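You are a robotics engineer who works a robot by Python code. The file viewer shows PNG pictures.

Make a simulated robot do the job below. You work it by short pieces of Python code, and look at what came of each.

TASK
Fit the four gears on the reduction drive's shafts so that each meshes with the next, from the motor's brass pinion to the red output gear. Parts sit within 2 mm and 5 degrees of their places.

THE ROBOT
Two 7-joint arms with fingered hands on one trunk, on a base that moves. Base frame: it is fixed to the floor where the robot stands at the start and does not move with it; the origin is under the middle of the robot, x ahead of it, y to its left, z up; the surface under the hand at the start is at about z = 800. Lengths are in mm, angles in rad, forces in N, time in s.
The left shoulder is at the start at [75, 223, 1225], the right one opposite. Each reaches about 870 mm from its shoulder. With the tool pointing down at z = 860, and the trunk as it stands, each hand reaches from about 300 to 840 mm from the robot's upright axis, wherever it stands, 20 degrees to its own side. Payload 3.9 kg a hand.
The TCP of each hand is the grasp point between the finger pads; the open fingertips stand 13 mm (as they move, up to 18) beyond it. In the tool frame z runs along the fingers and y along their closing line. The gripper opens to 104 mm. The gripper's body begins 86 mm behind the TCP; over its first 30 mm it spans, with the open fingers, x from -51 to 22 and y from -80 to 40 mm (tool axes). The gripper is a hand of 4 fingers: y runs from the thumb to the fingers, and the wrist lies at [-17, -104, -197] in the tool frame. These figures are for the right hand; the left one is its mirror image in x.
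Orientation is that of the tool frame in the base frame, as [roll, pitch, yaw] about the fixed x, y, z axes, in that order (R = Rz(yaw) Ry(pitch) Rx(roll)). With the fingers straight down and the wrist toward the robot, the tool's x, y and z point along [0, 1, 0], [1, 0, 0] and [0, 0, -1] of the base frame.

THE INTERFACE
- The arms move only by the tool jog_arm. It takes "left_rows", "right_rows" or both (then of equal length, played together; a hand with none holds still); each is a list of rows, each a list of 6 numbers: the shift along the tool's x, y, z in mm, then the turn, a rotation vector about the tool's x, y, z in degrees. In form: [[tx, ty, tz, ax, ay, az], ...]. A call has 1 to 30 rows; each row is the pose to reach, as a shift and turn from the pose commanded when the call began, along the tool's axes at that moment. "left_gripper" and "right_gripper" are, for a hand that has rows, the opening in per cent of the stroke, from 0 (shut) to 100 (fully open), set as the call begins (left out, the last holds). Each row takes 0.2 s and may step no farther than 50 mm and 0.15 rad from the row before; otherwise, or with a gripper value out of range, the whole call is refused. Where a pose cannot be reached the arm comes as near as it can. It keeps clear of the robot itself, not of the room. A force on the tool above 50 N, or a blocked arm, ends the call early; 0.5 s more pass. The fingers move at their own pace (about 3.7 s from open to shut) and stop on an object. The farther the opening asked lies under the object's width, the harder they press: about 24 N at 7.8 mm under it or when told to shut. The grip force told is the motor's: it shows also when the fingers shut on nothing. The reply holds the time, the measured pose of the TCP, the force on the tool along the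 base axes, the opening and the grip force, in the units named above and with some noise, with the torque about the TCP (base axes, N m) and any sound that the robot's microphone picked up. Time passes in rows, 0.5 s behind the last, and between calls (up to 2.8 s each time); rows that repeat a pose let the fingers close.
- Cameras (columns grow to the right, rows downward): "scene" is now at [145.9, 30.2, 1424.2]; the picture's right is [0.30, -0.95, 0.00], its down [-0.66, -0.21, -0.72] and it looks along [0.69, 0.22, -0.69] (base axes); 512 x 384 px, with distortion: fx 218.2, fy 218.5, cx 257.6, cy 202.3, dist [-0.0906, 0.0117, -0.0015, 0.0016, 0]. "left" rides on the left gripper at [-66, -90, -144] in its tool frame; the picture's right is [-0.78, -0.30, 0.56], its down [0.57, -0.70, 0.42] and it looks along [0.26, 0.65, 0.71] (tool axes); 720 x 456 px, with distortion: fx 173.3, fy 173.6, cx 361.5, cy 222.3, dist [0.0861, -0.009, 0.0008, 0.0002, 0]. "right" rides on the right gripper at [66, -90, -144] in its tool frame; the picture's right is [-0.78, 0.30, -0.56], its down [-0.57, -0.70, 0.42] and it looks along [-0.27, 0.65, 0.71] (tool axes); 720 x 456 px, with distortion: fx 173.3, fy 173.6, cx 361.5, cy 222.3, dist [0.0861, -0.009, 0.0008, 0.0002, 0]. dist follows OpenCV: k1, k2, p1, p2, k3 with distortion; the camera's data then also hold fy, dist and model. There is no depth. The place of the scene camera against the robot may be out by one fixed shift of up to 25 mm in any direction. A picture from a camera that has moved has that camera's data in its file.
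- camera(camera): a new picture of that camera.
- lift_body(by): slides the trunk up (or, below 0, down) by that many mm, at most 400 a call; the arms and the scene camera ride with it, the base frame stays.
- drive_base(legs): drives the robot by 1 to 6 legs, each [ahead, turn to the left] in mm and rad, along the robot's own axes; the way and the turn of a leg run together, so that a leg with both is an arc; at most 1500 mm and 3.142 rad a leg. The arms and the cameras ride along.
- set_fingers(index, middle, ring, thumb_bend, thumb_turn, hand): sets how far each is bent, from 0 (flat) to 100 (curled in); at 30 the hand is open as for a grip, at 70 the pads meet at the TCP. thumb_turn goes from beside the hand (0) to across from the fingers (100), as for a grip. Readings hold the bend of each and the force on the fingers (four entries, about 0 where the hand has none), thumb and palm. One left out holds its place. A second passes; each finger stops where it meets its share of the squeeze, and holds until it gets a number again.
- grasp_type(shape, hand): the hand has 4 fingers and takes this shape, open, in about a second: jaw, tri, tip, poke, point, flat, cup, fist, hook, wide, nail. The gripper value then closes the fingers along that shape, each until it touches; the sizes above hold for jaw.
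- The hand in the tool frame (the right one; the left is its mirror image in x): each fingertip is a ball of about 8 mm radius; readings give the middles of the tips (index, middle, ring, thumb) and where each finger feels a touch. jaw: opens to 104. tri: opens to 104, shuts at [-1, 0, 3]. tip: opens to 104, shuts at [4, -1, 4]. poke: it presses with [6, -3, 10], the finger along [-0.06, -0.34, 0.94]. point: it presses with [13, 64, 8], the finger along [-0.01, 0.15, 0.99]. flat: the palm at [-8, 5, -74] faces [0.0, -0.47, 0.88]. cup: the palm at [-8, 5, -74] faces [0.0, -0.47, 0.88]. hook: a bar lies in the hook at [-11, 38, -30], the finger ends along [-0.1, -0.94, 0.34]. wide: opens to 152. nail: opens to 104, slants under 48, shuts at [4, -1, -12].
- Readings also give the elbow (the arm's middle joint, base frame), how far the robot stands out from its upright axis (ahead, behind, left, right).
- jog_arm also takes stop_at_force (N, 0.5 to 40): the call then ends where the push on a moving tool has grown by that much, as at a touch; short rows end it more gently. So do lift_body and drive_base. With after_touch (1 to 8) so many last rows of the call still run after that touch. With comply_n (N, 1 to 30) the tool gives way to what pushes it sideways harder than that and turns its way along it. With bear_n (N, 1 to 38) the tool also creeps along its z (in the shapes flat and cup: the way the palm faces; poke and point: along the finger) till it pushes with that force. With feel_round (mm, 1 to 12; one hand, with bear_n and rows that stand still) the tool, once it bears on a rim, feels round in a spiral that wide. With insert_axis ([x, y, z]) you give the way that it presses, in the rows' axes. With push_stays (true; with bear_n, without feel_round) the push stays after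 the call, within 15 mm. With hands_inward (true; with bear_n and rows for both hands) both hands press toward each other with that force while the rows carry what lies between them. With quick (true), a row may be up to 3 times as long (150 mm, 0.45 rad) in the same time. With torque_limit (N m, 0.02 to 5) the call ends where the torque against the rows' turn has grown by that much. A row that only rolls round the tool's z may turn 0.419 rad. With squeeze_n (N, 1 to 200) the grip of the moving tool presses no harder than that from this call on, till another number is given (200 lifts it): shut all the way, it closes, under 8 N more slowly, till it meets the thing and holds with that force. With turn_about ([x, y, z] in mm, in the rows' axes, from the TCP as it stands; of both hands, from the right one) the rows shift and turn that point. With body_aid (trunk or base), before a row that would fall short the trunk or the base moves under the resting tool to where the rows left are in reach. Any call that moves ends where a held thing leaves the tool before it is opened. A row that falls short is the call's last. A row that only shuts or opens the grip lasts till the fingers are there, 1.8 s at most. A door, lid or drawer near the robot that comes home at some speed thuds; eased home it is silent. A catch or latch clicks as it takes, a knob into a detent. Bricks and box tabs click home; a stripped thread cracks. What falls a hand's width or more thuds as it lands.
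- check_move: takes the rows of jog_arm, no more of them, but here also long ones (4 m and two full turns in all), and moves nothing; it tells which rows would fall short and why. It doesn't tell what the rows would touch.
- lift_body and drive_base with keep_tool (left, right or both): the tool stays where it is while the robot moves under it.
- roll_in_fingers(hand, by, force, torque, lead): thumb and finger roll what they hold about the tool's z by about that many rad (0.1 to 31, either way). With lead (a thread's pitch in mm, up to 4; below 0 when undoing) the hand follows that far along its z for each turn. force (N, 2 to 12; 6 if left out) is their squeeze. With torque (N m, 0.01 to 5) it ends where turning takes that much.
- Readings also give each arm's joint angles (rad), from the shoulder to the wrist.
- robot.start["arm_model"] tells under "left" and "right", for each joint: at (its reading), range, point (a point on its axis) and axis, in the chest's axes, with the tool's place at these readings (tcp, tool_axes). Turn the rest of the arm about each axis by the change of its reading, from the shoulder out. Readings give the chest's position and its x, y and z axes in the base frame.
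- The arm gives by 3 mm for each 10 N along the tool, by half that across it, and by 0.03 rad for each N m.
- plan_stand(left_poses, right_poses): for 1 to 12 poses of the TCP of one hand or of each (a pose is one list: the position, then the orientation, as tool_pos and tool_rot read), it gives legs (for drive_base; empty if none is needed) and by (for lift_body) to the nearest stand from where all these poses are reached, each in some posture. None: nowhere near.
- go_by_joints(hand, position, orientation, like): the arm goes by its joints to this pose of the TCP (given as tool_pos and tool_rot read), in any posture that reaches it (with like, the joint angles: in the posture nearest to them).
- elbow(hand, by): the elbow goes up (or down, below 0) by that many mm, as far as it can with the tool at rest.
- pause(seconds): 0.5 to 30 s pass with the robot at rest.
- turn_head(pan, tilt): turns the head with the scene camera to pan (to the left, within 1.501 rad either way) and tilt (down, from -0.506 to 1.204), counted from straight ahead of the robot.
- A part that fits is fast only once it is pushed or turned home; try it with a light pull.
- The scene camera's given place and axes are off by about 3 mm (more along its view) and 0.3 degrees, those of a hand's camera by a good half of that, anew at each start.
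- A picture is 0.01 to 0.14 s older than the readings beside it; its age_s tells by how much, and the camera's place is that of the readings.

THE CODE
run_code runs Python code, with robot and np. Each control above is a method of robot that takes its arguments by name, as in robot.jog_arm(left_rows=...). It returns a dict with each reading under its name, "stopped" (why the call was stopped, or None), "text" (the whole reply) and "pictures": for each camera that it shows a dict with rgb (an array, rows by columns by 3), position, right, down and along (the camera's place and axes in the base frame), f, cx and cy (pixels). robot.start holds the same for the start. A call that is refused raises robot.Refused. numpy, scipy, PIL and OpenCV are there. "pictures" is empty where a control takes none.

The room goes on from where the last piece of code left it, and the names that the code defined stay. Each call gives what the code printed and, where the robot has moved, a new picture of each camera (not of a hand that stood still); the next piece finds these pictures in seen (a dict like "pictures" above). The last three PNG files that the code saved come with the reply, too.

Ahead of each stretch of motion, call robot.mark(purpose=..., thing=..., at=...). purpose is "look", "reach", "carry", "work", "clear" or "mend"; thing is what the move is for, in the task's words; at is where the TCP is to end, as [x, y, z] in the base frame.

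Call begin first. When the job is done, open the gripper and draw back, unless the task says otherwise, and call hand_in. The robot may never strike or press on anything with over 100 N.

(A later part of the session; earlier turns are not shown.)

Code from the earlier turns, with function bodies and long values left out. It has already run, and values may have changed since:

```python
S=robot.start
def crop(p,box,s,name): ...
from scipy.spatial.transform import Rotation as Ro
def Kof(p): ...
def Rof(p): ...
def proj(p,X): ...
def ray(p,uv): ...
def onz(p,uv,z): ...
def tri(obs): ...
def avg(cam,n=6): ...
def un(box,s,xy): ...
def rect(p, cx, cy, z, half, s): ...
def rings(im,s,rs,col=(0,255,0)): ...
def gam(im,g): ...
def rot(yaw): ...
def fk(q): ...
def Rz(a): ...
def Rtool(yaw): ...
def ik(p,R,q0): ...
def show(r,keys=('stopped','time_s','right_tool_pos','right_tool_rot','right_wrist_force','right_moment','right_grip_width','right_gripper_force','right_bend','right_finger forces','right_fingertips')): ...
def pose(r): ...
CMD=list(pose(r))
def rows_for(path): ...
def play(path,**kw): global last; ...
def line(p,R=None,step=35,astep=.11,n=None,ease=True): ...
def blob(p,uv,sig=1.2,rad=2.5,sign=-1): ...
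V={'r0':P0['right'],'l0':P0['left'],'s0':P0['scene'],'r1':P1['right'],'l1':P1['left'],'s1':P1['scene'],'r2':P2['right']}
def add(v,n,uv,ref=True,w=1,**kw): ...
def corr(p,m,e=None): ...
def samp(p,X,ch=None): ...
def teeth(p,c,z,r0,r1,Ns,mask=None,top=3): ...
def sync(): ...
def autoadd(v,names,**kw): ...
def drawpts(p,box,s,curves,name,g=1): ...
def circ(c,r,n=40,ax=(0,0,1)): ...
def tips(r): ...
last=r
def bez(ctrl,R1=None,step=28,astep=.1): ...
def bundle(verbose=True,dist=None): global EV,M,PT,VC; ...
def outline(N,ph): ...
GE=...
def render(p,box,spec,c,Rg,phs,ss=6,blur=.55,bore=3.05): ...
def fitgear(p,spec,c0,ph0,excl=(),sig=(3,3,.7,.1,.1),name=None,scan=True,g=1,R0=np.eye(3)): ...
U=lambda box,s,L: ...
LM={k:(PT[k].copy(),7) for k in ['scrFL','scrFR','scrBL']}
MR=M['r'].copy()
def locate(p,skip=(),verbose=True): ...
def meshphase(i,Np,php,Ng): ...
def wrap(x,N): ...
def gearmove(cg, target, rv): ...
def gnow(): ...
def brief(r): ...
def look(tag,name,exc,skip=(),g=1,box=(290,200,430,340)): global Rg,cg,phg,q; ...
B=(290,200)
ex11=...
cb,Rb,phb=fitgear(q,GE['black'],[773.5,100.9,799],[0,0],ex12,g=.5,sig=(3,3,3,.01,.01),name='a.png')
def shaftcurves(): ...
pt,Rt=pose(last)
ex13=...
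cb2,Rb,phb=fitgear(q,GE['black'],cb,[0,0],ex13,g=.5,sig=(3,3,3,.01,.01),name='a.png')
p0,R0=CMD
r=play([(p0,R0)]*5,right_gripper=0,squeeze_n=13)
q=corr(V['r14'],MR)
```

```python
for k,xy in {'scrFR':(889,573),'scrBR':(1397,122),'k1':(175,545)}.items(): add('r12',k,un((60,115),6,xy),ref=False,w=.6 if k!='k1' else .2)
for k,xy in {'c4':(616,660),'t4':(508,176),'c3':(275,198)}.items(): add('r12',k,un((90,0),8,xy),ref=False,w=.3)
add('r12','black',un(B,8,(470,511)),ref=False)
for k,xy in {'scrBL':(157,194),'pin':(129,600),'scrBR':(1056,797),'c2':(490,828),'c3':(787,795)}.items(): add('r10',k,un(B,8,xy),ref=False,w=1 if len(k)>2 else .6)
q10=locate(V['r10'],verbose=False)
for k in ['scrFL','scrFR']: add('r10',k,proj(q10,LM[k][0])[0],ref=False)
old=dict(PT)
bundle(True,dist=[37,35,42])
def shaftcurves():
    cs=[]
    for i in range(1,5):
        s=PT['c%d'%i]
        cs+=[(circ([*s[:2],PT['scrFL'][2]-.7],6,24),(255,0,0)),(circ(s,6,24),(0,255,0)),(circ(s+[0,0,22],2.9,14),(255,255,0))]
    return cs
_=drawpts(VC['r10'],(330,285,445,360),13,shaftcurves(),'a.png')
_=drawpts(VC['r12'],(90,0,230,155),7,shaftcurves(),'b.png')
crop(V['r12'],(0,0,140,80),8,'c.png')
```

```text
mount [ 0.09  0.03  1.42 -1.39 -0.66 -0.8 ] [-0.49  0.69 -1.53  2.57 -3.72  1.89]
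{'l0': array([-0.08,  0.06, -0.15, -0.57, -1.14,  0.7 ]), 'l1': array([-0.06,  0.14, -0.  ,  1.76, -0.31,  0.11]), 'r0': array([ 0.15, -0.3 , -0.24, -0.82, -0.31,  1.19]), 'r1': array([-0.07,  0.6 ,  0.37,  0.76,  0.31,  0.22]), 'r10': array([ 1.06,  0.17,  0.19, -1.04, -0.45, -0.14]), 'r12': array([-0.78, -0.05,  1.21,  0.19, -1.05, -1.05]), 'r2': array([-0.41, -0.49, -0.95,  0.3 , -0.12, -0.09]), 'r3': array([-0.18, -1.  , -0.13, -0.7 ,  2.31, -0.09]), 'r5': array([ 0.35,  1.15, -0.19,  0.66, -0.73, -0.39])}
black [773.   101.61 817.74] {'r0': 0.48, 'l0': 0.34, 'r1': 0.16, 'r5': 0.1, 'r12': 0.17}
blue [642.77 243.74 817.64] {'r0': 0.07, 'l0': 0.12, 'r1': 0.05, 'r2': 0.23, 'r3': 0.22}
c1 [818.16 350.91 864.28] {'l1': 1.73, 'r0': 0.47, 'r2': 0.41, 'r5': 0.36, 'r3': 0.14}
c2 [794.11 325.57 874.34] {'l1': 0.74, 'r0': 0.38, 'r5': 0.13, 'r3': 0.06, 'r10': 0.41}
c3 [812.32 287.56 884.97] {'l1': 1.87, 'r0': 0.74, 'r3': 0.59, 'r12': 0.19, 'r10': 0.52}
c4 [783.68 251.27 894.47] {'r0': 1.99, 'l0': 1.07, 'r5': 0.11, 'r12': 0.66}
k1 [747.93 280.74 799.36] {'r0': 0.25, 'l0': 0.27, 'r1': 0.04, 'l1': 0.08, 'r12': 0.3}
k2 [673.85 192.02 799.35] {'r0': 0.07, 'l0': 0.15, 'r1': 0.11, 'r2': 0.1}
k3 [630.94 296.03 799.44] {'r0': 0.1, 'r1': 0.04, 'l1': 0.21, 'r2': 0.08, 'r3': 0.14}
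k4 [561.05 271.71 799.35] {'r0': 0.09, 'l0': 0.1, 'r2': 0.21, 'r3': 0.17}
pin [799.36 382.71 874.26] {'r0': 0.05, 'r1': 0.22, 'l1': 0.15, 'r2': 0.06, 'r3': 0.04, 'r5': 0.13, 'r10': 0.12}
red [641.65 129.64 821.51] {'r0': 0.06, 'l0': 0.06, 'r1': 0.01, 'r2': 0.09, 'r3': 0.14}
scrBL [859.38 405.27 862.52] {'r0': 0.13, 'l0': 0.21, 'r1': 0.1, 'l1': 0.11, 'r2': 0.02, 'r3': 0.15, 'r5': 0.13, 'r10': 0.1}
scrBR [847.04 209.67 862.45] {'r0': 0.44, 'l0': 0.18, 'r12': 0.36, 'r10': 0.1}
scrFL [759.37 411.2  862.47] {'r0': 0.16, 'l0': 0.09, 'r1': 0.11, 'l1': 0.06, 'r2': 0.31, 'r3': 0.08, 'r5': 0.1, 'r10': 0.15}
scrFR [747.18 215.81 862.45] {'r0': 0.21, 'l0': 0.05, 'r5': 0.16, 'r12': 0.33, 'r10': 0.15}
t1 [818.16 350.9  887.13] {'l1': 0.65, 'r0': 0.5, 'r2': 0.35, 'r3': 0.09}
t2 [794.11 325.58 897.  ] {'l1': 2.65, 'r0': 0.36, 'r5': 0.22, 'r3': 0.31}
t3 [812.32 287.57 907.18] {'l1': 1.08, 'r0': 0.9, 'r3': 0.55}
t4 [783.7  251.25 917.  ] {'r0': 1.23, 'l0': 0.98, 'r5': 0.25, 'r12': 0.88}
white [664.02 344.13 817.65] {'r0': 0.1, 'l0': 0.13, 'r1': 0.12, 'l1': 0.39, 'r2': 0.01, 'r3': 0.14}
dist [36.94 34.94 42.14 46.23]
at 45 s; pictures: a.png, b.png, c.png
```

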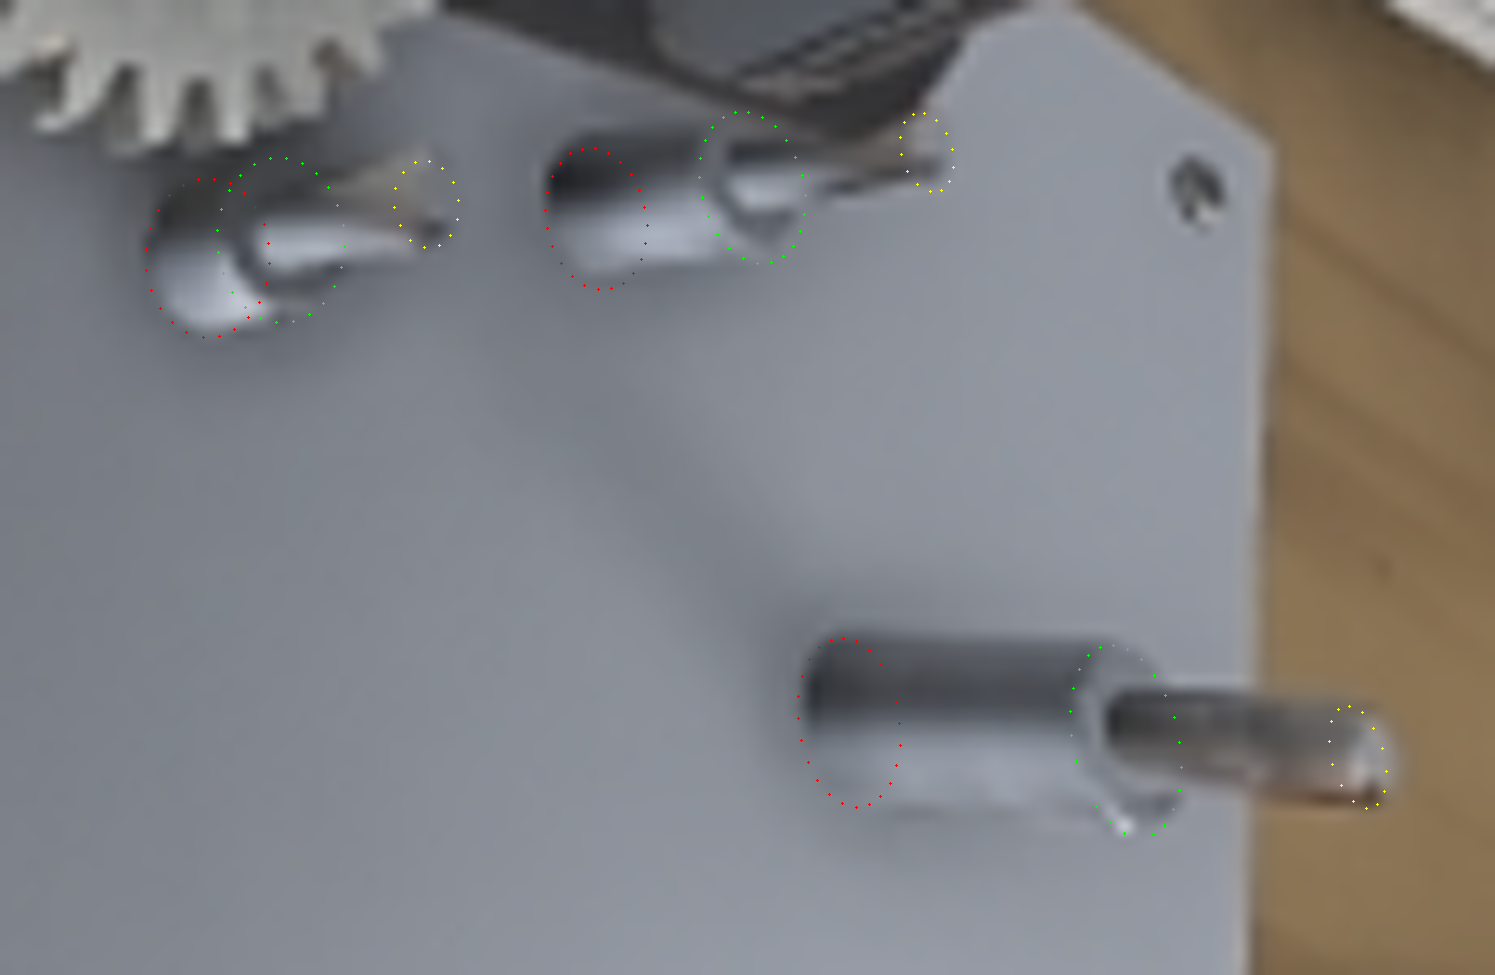

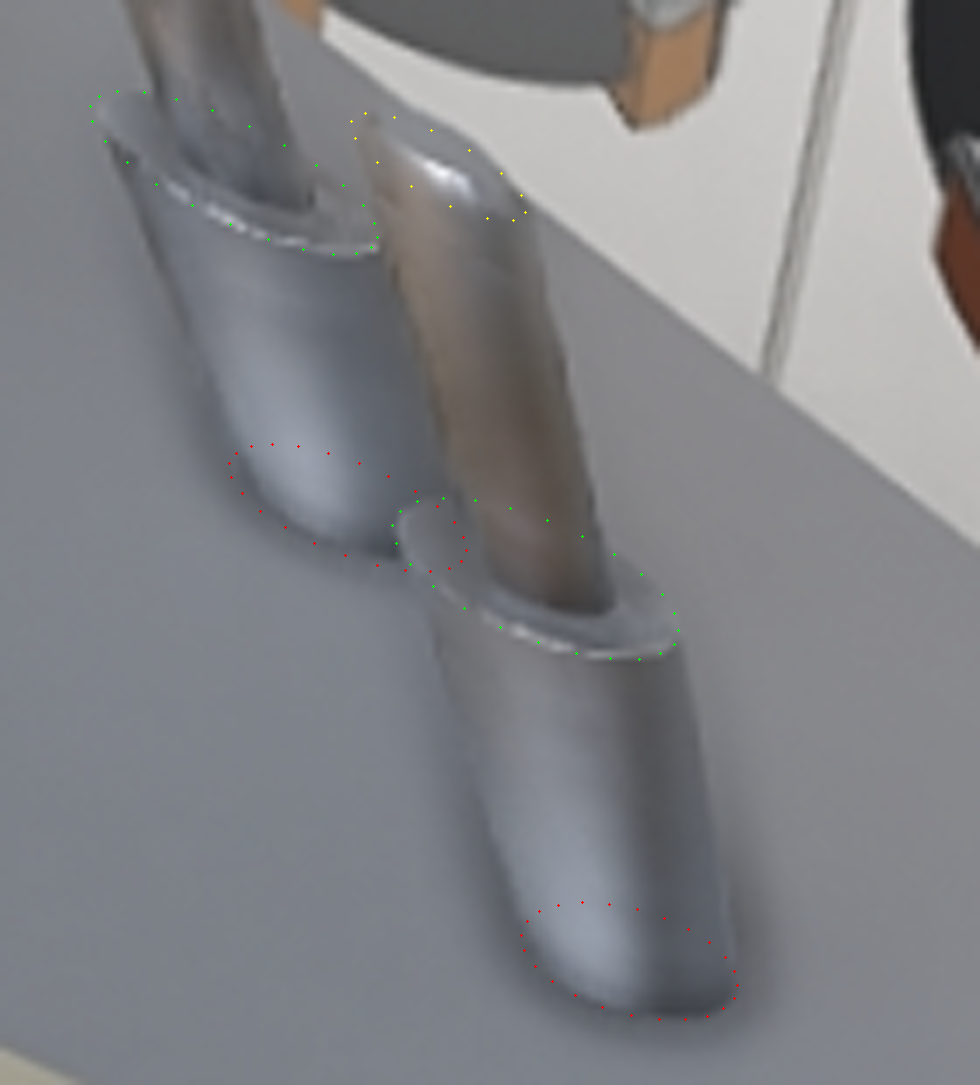

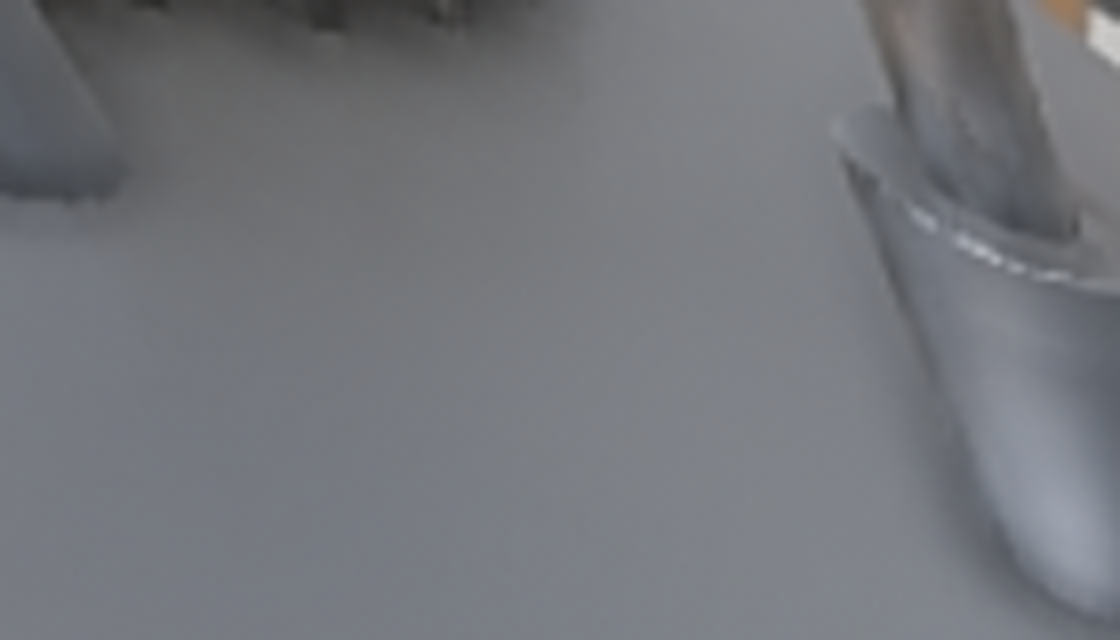

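```python
for k,xy in {'c3':(752,177),'t3':(935,146),'c2':(281,236),'t2':(432,199),'c4':(1126,739),'t4':(1370,758)}.items(): add('r10',k,un((330,285),13,xy),ref=False,w=.6)
for N in (34,35,36): fitgear(VC['r3'],[(N,0,8),(-13,8,22)],PT['red']-[0,0,22],[0,0],sig=(3,3,.3,.001,.001))
for N in (29,30,31): fitgear(VC['r1'],[(N,0,8),(12,8,18)],PT['blue']-[0,0,18],[0,0],sig=(3,3,.3,.001,.001))
bundle(False,dist=[37,35,42])
REF=VC['r5'];ZP=PT['scrFL'][2]-.6;MR=M['r'].copy()
LM={k:(PT[k].copy(),7) for k in ['scrFL','scrFR','scrBL']};LM['pin']=(PT['pin'].copy(),6)
LM['motor']=(onz(REF,un((235,295),8,(345,172)),ZP),(9,23));LM['output']=(onz(REF,un((235,295),8,(1090,555)),ZP),(9,23))
SHA={i:PT['c%d'%i].copy() for i in range(1,5)};SHA[0]=PT['pin']-[0,0,10]
print(SHA)
q=locate(V['r11'],verbose=False);cw,_,phw=fitgear(q,GE['white'],[818.6,350.7,865],[0,0],ex11,sig=(4,4,4,.3,.3))
want=meshphase(2,15,phw[1],20);print('want',np.degrees(want))
exK=[U(B,8,[(415,700),(420,590),(450,535),(510,505),(545,535),(590,530),(625,480),(620,440),(585,385),(500,385),(470,340),(470,200),(900,200),(900,900),(500,900)])]
q=corr(V['r14'],MR);pt,Rt=pose(last)
cg,Rg,phg=fitgear(q,GE['black'],pt+Rt@[-1.5,1,22],[0,0],exK,g=.5,sig=(3,3,1,.1,.1),name='a.png');gin=Rt.T@(cg-pt);print(gin,np.degrees(wrap(want-phg[0],20)))
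```

```text
[34, -13] rms 8.17 bottom [640.92 132.59 800.52] tilt deg [0.05 0.03] +- [0.05 0.05] phase [8.13 0.  ] sd [0.04 0.13 0.08]
[35, -13] rms 5.90 bottom [641.96 129.51 799.25] tilt deg [-0.01  0.01] +- [0.04 0.04] phase [1.15 0.  ] sd [0.03 0.09 0.06]
[36, -13] rms 8.30 bottom [643.07 127.38 798.36] tilt deg [ 0.02 -0.04] +- [0.05 0.05] phase [5.23 0.  ] sd [0.04 0.13 0.08]
[29, 12] rms 6.02 bottom [642.58 243.99 799.53] tilt deg [0.01 0.01] +- [0.06 0.06] phase [ 0.78 11.4 ] sd [0.09 0.1  0.21]
[30, 12] rms 5.12 bottom [643.1  243.74 799.28] tilt deg [ 0.01 -0.  ] +- [0.06 0.06] phase [ 5.86 12.02] sd [0.06 0.07 0.17]
[31, 12] rms 7.09 bottom [643.36 243.69 799.59] tilt deg [-0.01 -0.01] +- [0.06 0.06] phase [-0.5  12.17] sd [0.09 0.1  0.22]
mount [ 0.07  0.01  1.52 -1.16 -0.94 -0.59] [-0.53  0.62 -1.43  2.68 -4.01  1.99]
{'l0': array([-0.08,  0.03, -0.15, -0.62, -1.15,  0.7 ]), 'l1': array([-0.07,  0.15,  0.01,  1.87, -0.38,  0.15]), 'r0': array([ 0.21, -0.31, -0.3 , -1.02, -0.17,  1.15]), 'r1': array([-0.1 ,  0.57,  0.35,  0.79,  0.44,  0.28]), 'r10': array([ 0.9 ,  0.25,  0.3 , -0.96, -0.81, -0.07]), 'r12': array([-0.74, -0.07,  1.21,  0.48, -1.13, -1.3 ]), 'r2': array([-0.41, -0.51, -0.95,  0.32, -0.12,  0.02]), 'r3': array([-0.19, -0.99, -0.14, -0.75,  2.16,  0.07]), 'r5': array([ 0.38,  1.13, -0.22,  0.59, -0.59, -0.42])}
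dist [36.96 34.91 42.1  46.7 ]
{1: array([818.25, 350.87, 864.19]), 2: array([794.29, 325.48, 874.33]), 3: array([812.76, 287.65, 884.67]), 4: array([783.7 , 251.09, 894.37]), 0: array([799.37, 382.65, 864.2 ])}
[25, 15] rms 8.92 bottom [818.57 350.92 865.33] tilt deg [-0.08 -0.08] +- [0.3  0.25] phase [1.31 1.21] sd [0.11 0.1  0.2 ]
want 8.74990398376454
[20, 12] rms 5.01 bottom [774.5   98.51 799.01] tilt deg [-0.15  1.63] +- [0.38 0.37] phase [-0.31  6.  ] sd [0.13 0.11 0.22]
[-3.76  0.47 22.39] -8.94293249739009
at 45 s; pictures: a.png
```

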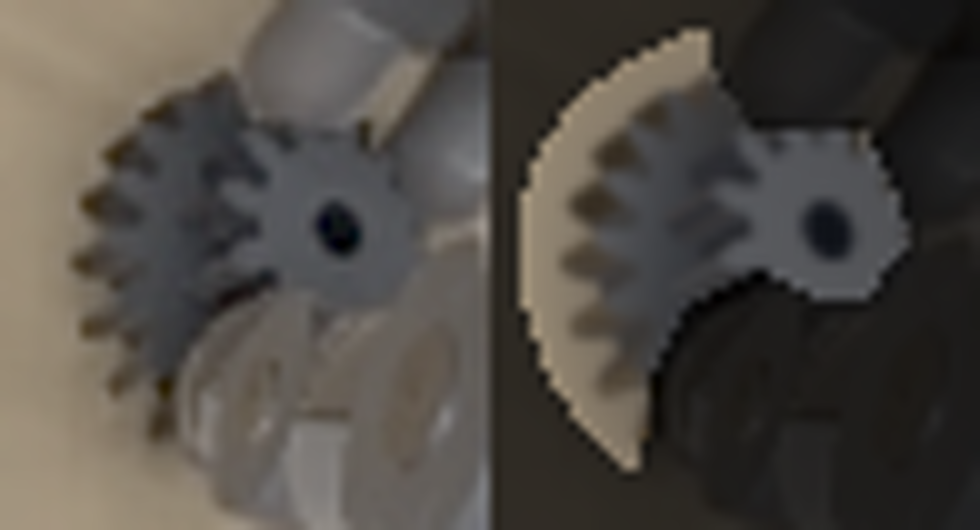

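```python
robot.mark(purpose='carry',thing='black gear',at=[794,329,897])
R1=Rtool(0.013);p1=np.array([*SHA[2][:2],905])-R1@gin-[1.5,0,0]
path=bez([[CMD[0][0],CMD[0][1],1000],[p1[0],p1[1]+5,1030],p1],R1,step=32)
print(np.array([p for p,R in path]))
r=play(path);brief(r);print(r['right_touch'])
look('r15','black',exK,g=.5)
print(SHA[2])
```

```text
[[773.32 101.38 829.91]
 [773.41 102.51 843.99]
 [773.67 105.71 862.55]
 [774.2  112.3  884.33]
 [775.12 123.5  907.67]
 [776.46 139.98 930.58]
 [778.23 161.54 951.11]
 [780.33 187.17 967.71]
 [782.65 215.4  979.33]
 [785.04 244.51 985.31]
 [787.38 272.65 985.16]
 [789.46 297.51 978.45]
 [791.04 316.07 965.58]
 [791.91 326.   949.73]
 [792.22 329.08 936.  ]
 [792.27 329.24 927.39]]
gear [791.96 323.95 903.91] rot [3.14, 0.0, 1.585] F [-0.5, 0.8, 0.5] M [-0.04, -0.04, 0.0] fing [9.4, 4.5, 0.0, 0.0, 14.6, 0.1] None {}
[[6.9, 12.3, 4.1], [-8.5, 12.3, 3.3], None, [-0.2, -12.9, 4.1]]
loc [ 0.32  0.7   1.23 -0.09 -1.3  -1.82] {'scrFL': (0.98, [-0.0, -0.0]), 'scrFR': (0.98, [-0.0, -0.125]), 'scrBL': (0.93, [-0.125, 0.125]), 'pin': (0.98, [0.125, -0.125]), 'motor': (0.97, [-0.0, 0.125]), 'output': (0.93, [-0.0, -0.0])}
[20, 12] rms 9.60 bottom [794.24 324.26 903.14] tilt deg [-1.76  0.53] +- [0.44 0.74] phase [ 9.11 14.2 ] sd [0.27 0.15 0.33]
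[794.29 325.48 874.33]
at 49 s; pictures: scene, right, a.png, b.png
```

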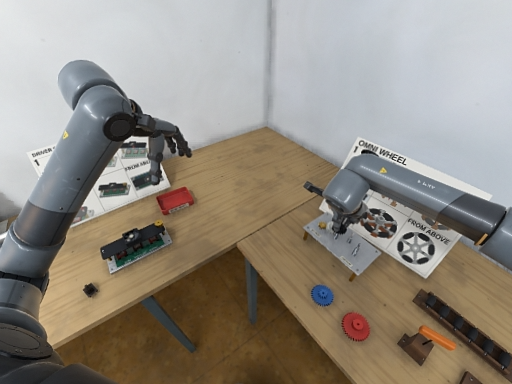

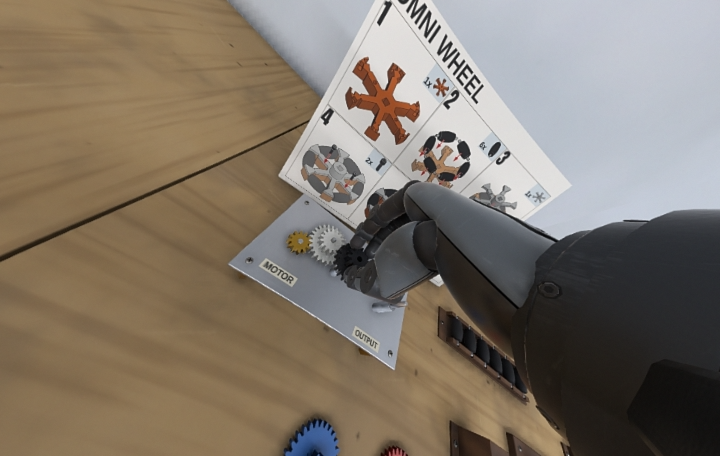

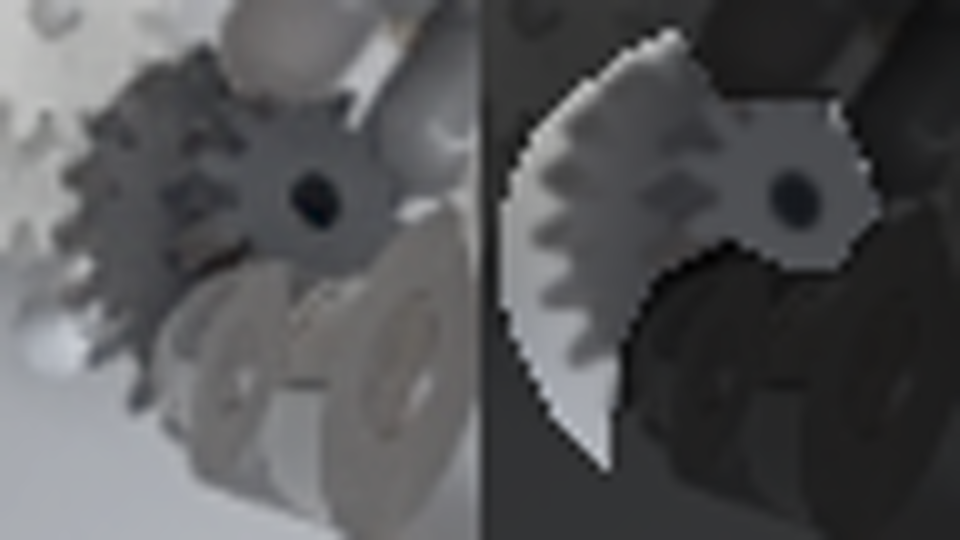

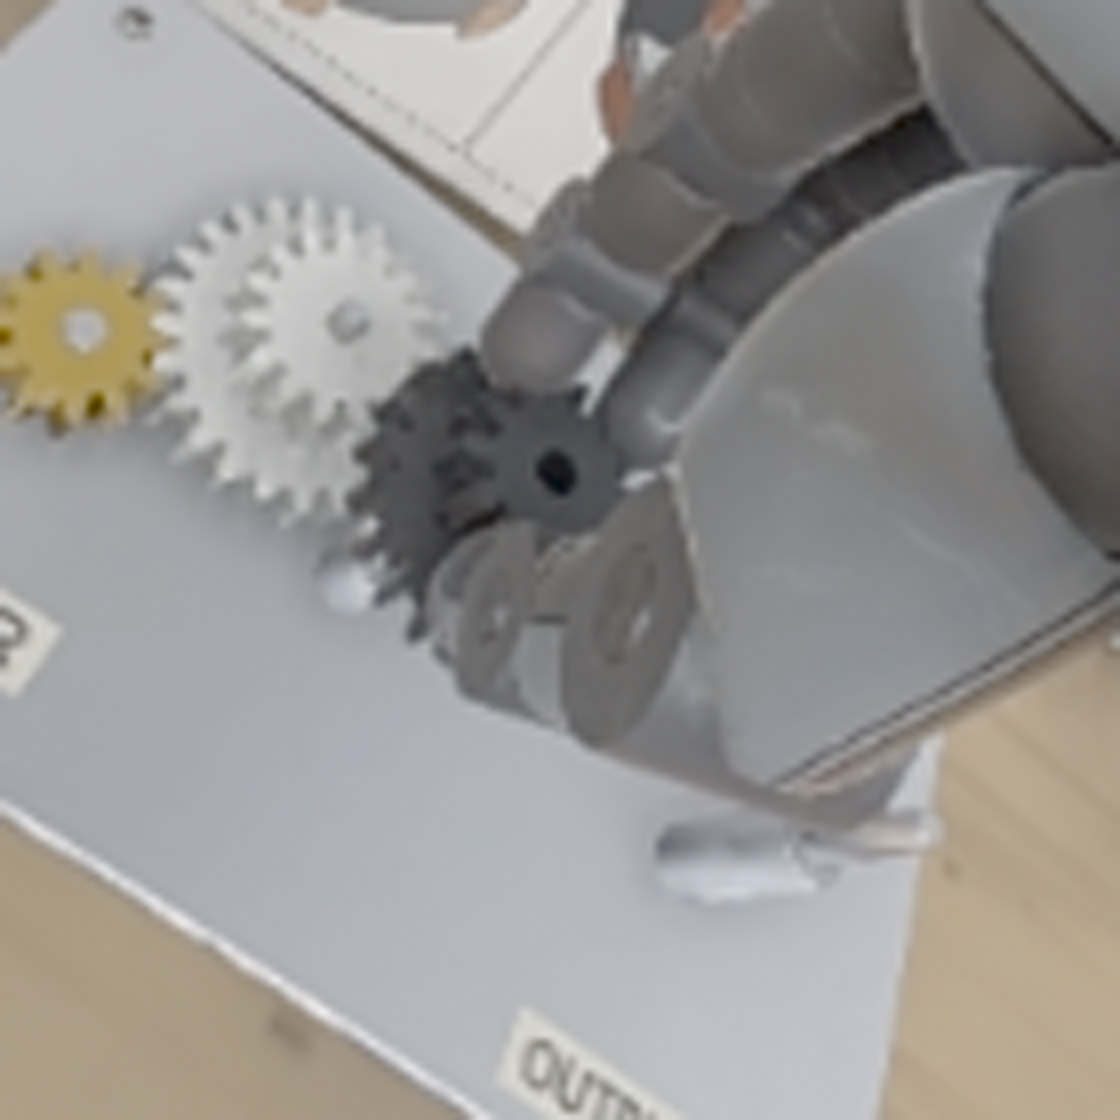

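```python
V['l15']=avg('left');ql=corr(V['l15'],M['l'],EV['l1'])
def gearcurves(c,Rg,phs,name,col=(0,255,0)):
    cs=[]
    for j,((N,z0,z1),ph) in enumerate(zip(GE[name],phs)):
        o=outline(N,ph)
        if N>0: o=(o[3::8]+o[4::8])/2
        cs.append((c+np.c_[o,np.full(len(o),z1)]@Rg.T,col))
        if j==0: cs.append((c+np.c_[o,np.full(len(o),z0)]@Rg.T,(255,0,0)))
    return cs
_=drawpts(ql,(545,30,700,135),9,gearcurves(cg,Rg,phg,'black')+gearcurves(cw,np.eye(3),phw,'white')+[(np.array([PT['pin']]),(0,0,255))],'b.png',g=.6)
pt,Rt=pose(last)
qq=corr(V['r15'],MR)
exK2=exK+[U(B,8,[(310,560),(365,565),(372,620),(310,620)]),U(B,8,[(300,400),(360,400),(345,450),(335,500),(345,545),(300,545)])]
for gg in (.5,.35):
    c_,R_,_=fitgear(qq,GE['black'],gnow(),[0,0],exK2,g=gg,sig=(3,3,.7,.1,.1),name='a.png');print(Rt.T@(c_-pt),gin)
    fitgear(q,GE['black'],gnow(),[0,0],exK2,g=gg,sig=(3,3,.7,.1,.1))
fitgear(q,GE['white'],cw,[0,0],[U(B,8,[(470,330),(390,380),(345,440),(330,500),(320,600),(600,600)]),U(B,8,[(0,240),(150,270),(150,420),(0,440)])],sig=(4,4,4,.3,.3),name='c.png');
```

```text
[20, 12] rms 7.76 bottom [793.67 325.42 903.64] tilt deg [-0.93  1.81] +- [0.46 0.53] phase [ 8.98 14.88] sd [0.22 0.12 0.28]
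[-2.31  2.2  22.66] [-3.76  0.47 22.39]
[20, 12] rms 7.80 bottom [794.29 324.27 902.97] tilt deg [-1.59  0.74] +- [0.44 0.51] phase [ 9.   14.22] sd [0.22 0.15 0.33]
[20, 12] rms 7.38 bottom [793.8  325.33 903.61] tilt deg [-1.22  1.31] +- [0.43 0.51] phase [ 9.14 14.32] sd [0.26 0.16 0.32]
[-2.41  2.33 22.7 ] [-3.76  0.47 22.39]
[20, 12] rms 7.39 bottom [794.38 324.21 902.93] tilt deg [-1.75  0.61] +- [0.35 0.52] phase [ 9.11 14.52] sd [0.22 0.13 0.31]
[25, 15] rms 8.26 bottom [818.86 350.86 864.77] tilt deg [-0.28 -0.41] +- [0.3  0.28] phase [1.35 1.48] sd [0.16 0.08 0.23]
at 49 s; pictures: b.png, a.png, c.png
```

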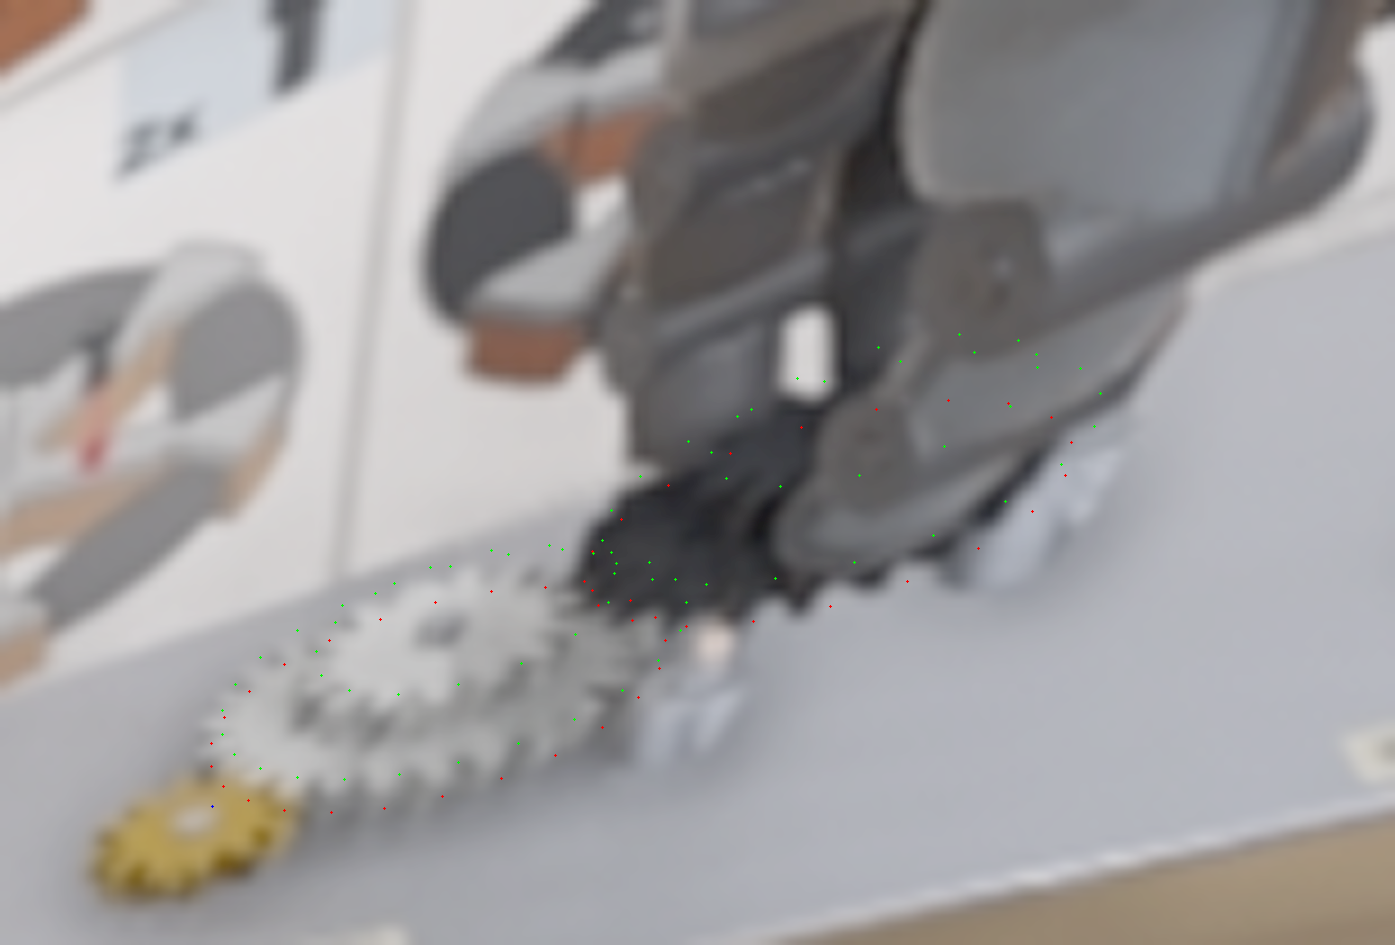

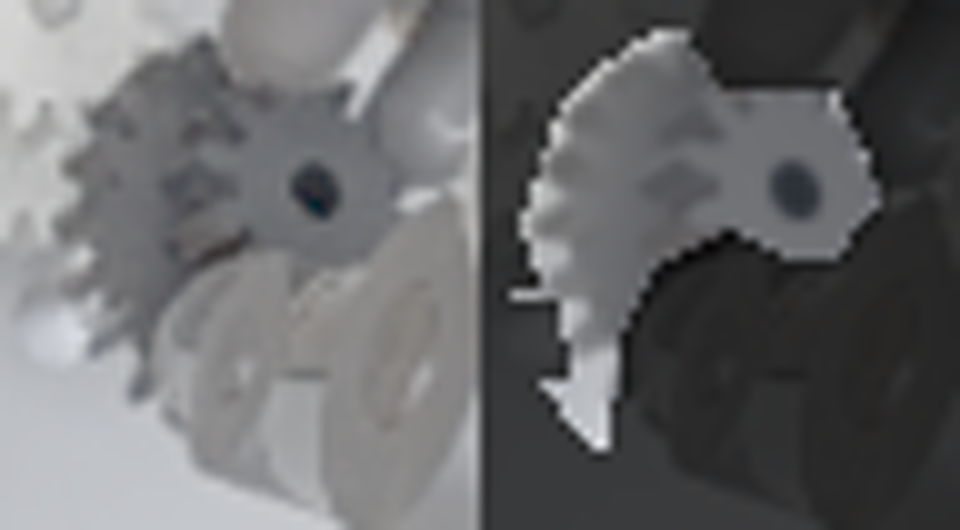

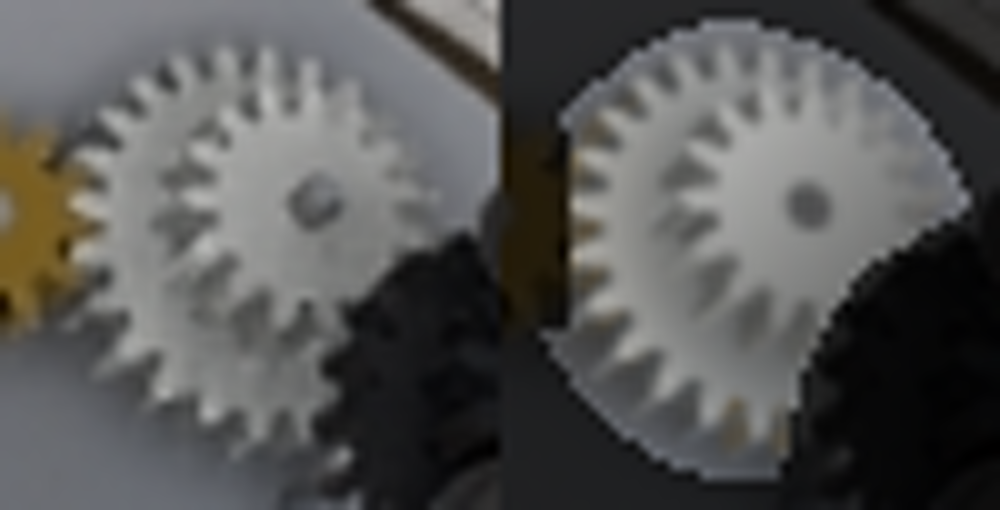

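```python
_p,_R=pose(S);_c=S['pictures']['right'];CT=_R.T@(_c['position']-_p);CR=Rof(_c)@_R
def toolfrom(p):
    R=Rof(p).T@CR;return p['position']-R@CT,R
print(toolfrom(V['r15'])[0],pose(last)[0],CMD[0])
def look(tag,name,exc,skip=(),g=1,box=(290,200,430,340),sz=.8):
    global q,cg,Rg,phg,gin
    V[tag]=avg('right');q=locate(V[tag],skip);pt,Rt=toolfrom(V[tag])
    cg,Rg,phg=fitgear(q,GE[name],pt+Rt@gin,[0,0],exc,name='a.png',g=g,sig=(3,3,sz,.1,.1))
    gin=Rt.T@(cg-pt);print('tool',pt,'gin',gin)
    crop(gam(V[tag]['rgb'],g),box,8,'b.png')
pt,Rt=toolfrom(V['r15']);cg=np.array([794.3,324.25,903.]);gin=Rt.T@(cg-pt)
def gearmove(cg,target,rv):
    D=Ro.from_rotvec(rv).as_matrix();o=CMD[1]@gin
    return CMD[0]+np.array(target)-cg+o-D@o,D@CMD[1]
robot.mark(purpose='work',thing='black gear',at=[794,329,897])
p,R=gearmove(cg,[794.4,325.4,900],[np.radians(1),0,0])
r=play([(p-[0,0,z],R) for z in (0,1.5,3,4.5,6,8,10)],stop_at_force=3);brief(r)
look('r16','black',exK,g=.5)
```

```text
[792.46 330.24 928.65] [791.4 327.7 926.3] [792.27 329.24 927.39]
gear [792.36 322.9  891.63] rot [3.14, -0.02, 1.585] F [-1.1, -0.7, -1.0] M [0.02, 0.01, 0.02] fing [9.5, 4.8, 0.1, 0.1, 14.7, 0.0] stopped in row 6 (right hand): the force on the tool changed by as much as was asked; the commanded pose now lies on the row's line, as far along as the tool got {}
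loc [ 1.47  1.16  1.37 -1.61 -0.67  0.63] {'scrFL': (0.98, [-0.0, -0.0]), 'scrFR': (0.99, [-0.125, -0.0]), 'scrBL': (0.95, [-0.125, -0.0]), 'pin': (0.99, [-0.0, -0.0]), 'motor': (0.96, [-0.0, 0.125]), 'output': (0.93, [-0.0, -0.0])}
[20, 12] rms 8.19 bottom [794.27 324.75 894.52] tilt deg [-1.32  0.23] +- [0.44 0.49] phase [ 9.19 13.92] sd [0.23 0.14 0.34]
tool [791.79 331.78 920.36] gin [-7.59  2.3  25.69]
at 51 s; pictures: scene, right, a.png, b.png
```

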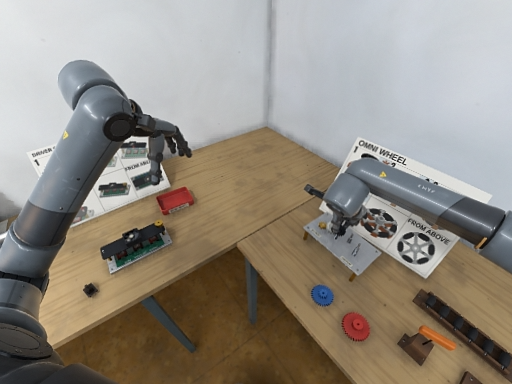

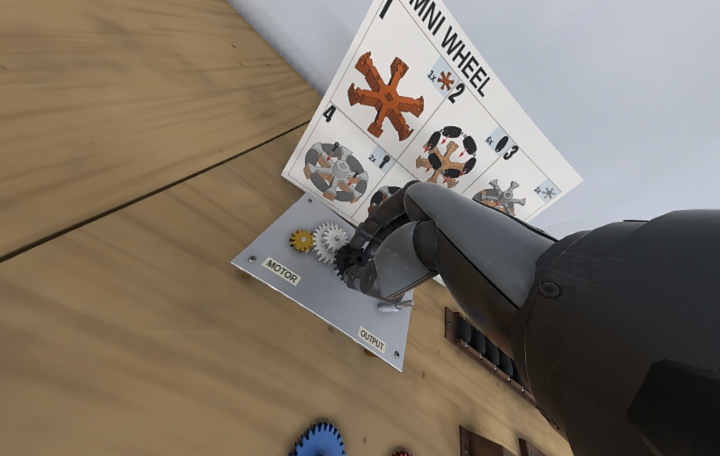

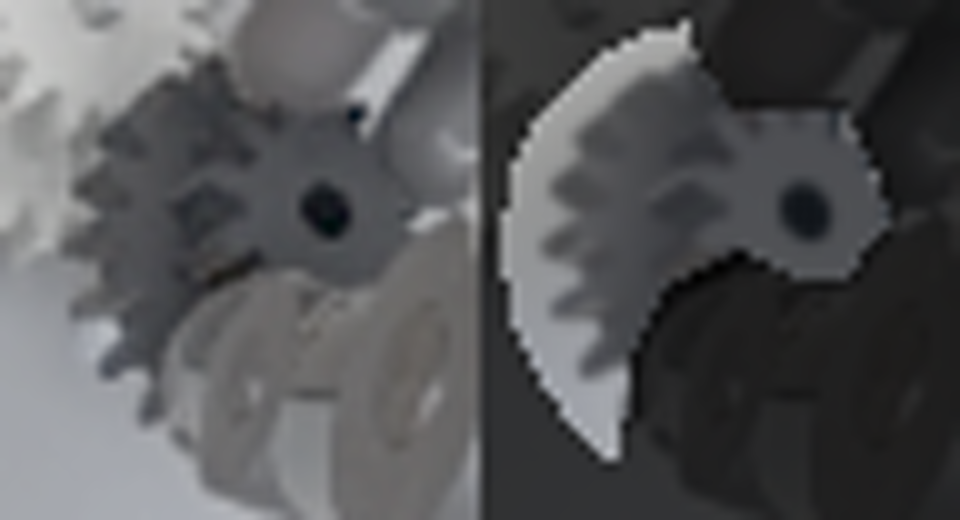

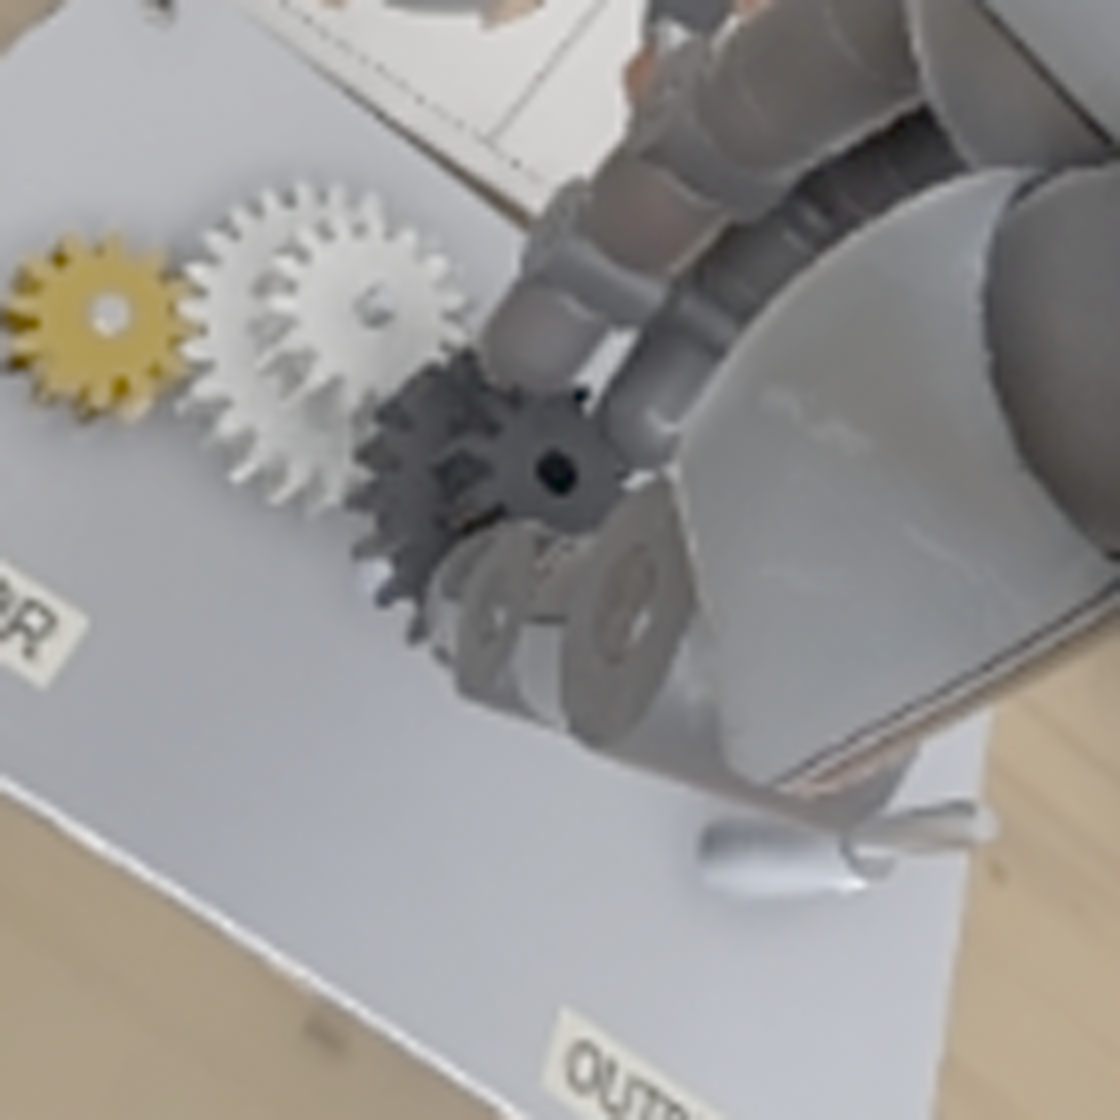

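```python
def look(tag,name,exc,skip=(),g=1,box=(290,200,430,340),sz=.8):
    global q,cg,Rg,phg,gin
    V[tag]=avg('right');q=locate(V[tag],skip);pt,Rt=pose(last)
    cg,Rg,phg=fitgear(q,GE[name],pt+Rt@gin,[0,0],exc,name='a.png',g=g,sig=(3,3,sz,.1,.1))
    gin=Rt.T@(cg-pt);print('tool',pt,'gin',gin)
    crop(gam(V[tag]['rgb'],g),box,8,'b.png')
pt,Rt=pose(last);gin=Rt.T@(cg-pt);print(gin)
p,R=gearmove(cg,cg+[0,0.2,-3],[np.radians(.6),0,np.radians(-.4)])
r=play([(p-[0,0,z],R) for z in (0,3,6,9,12,15,17,19)],stop_at_force=6);brief(r)
look('r17','black',exK,g=.5)
```

```text
[-4.16  3.58 22.8 ]
gear [794.54 325.19 894.68] rot [3.14, -0.032, 1.577] F [0.5, 0.0, 2.2] M [-0.02, -0.02, 0.03] fing [9.9, 4.6, 0.0, 0.0, 13.4, 0.0] stopped in row 3 (right hand): the force on the tool changed by as much as was asked; the commanded pose now lies on the row's line, as far along as the tool got {}
loc [ 1.12  1.12 -0.21 -2.08 -0.12 -0.82] {'scrFL': (0.98, [-0.0, -0.125]), 'scrFR': (0.98, [-0.125, -0.0]), 'scrBL': (0.94, [-0.25, -0.0]), 'pin': (0.99, [0.125, 0.125]), 'motor': (0.97, [-0.0, 0.125]), 'output': (0.94, [-0.0, -0.0])}
[20, 12] rms 8.52 bottom [794.5  325.4  893.74] tilt deg [1.96 0.1 ] +- [0.59 0.61] phase [ 9.82 15.79] sd [0.21 0.16 0.31]
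tool [790.9 328.6 917.6] gin [-3.99  3.54 23.75]
at 52 s; pictures: scene, a.png, b.png
```

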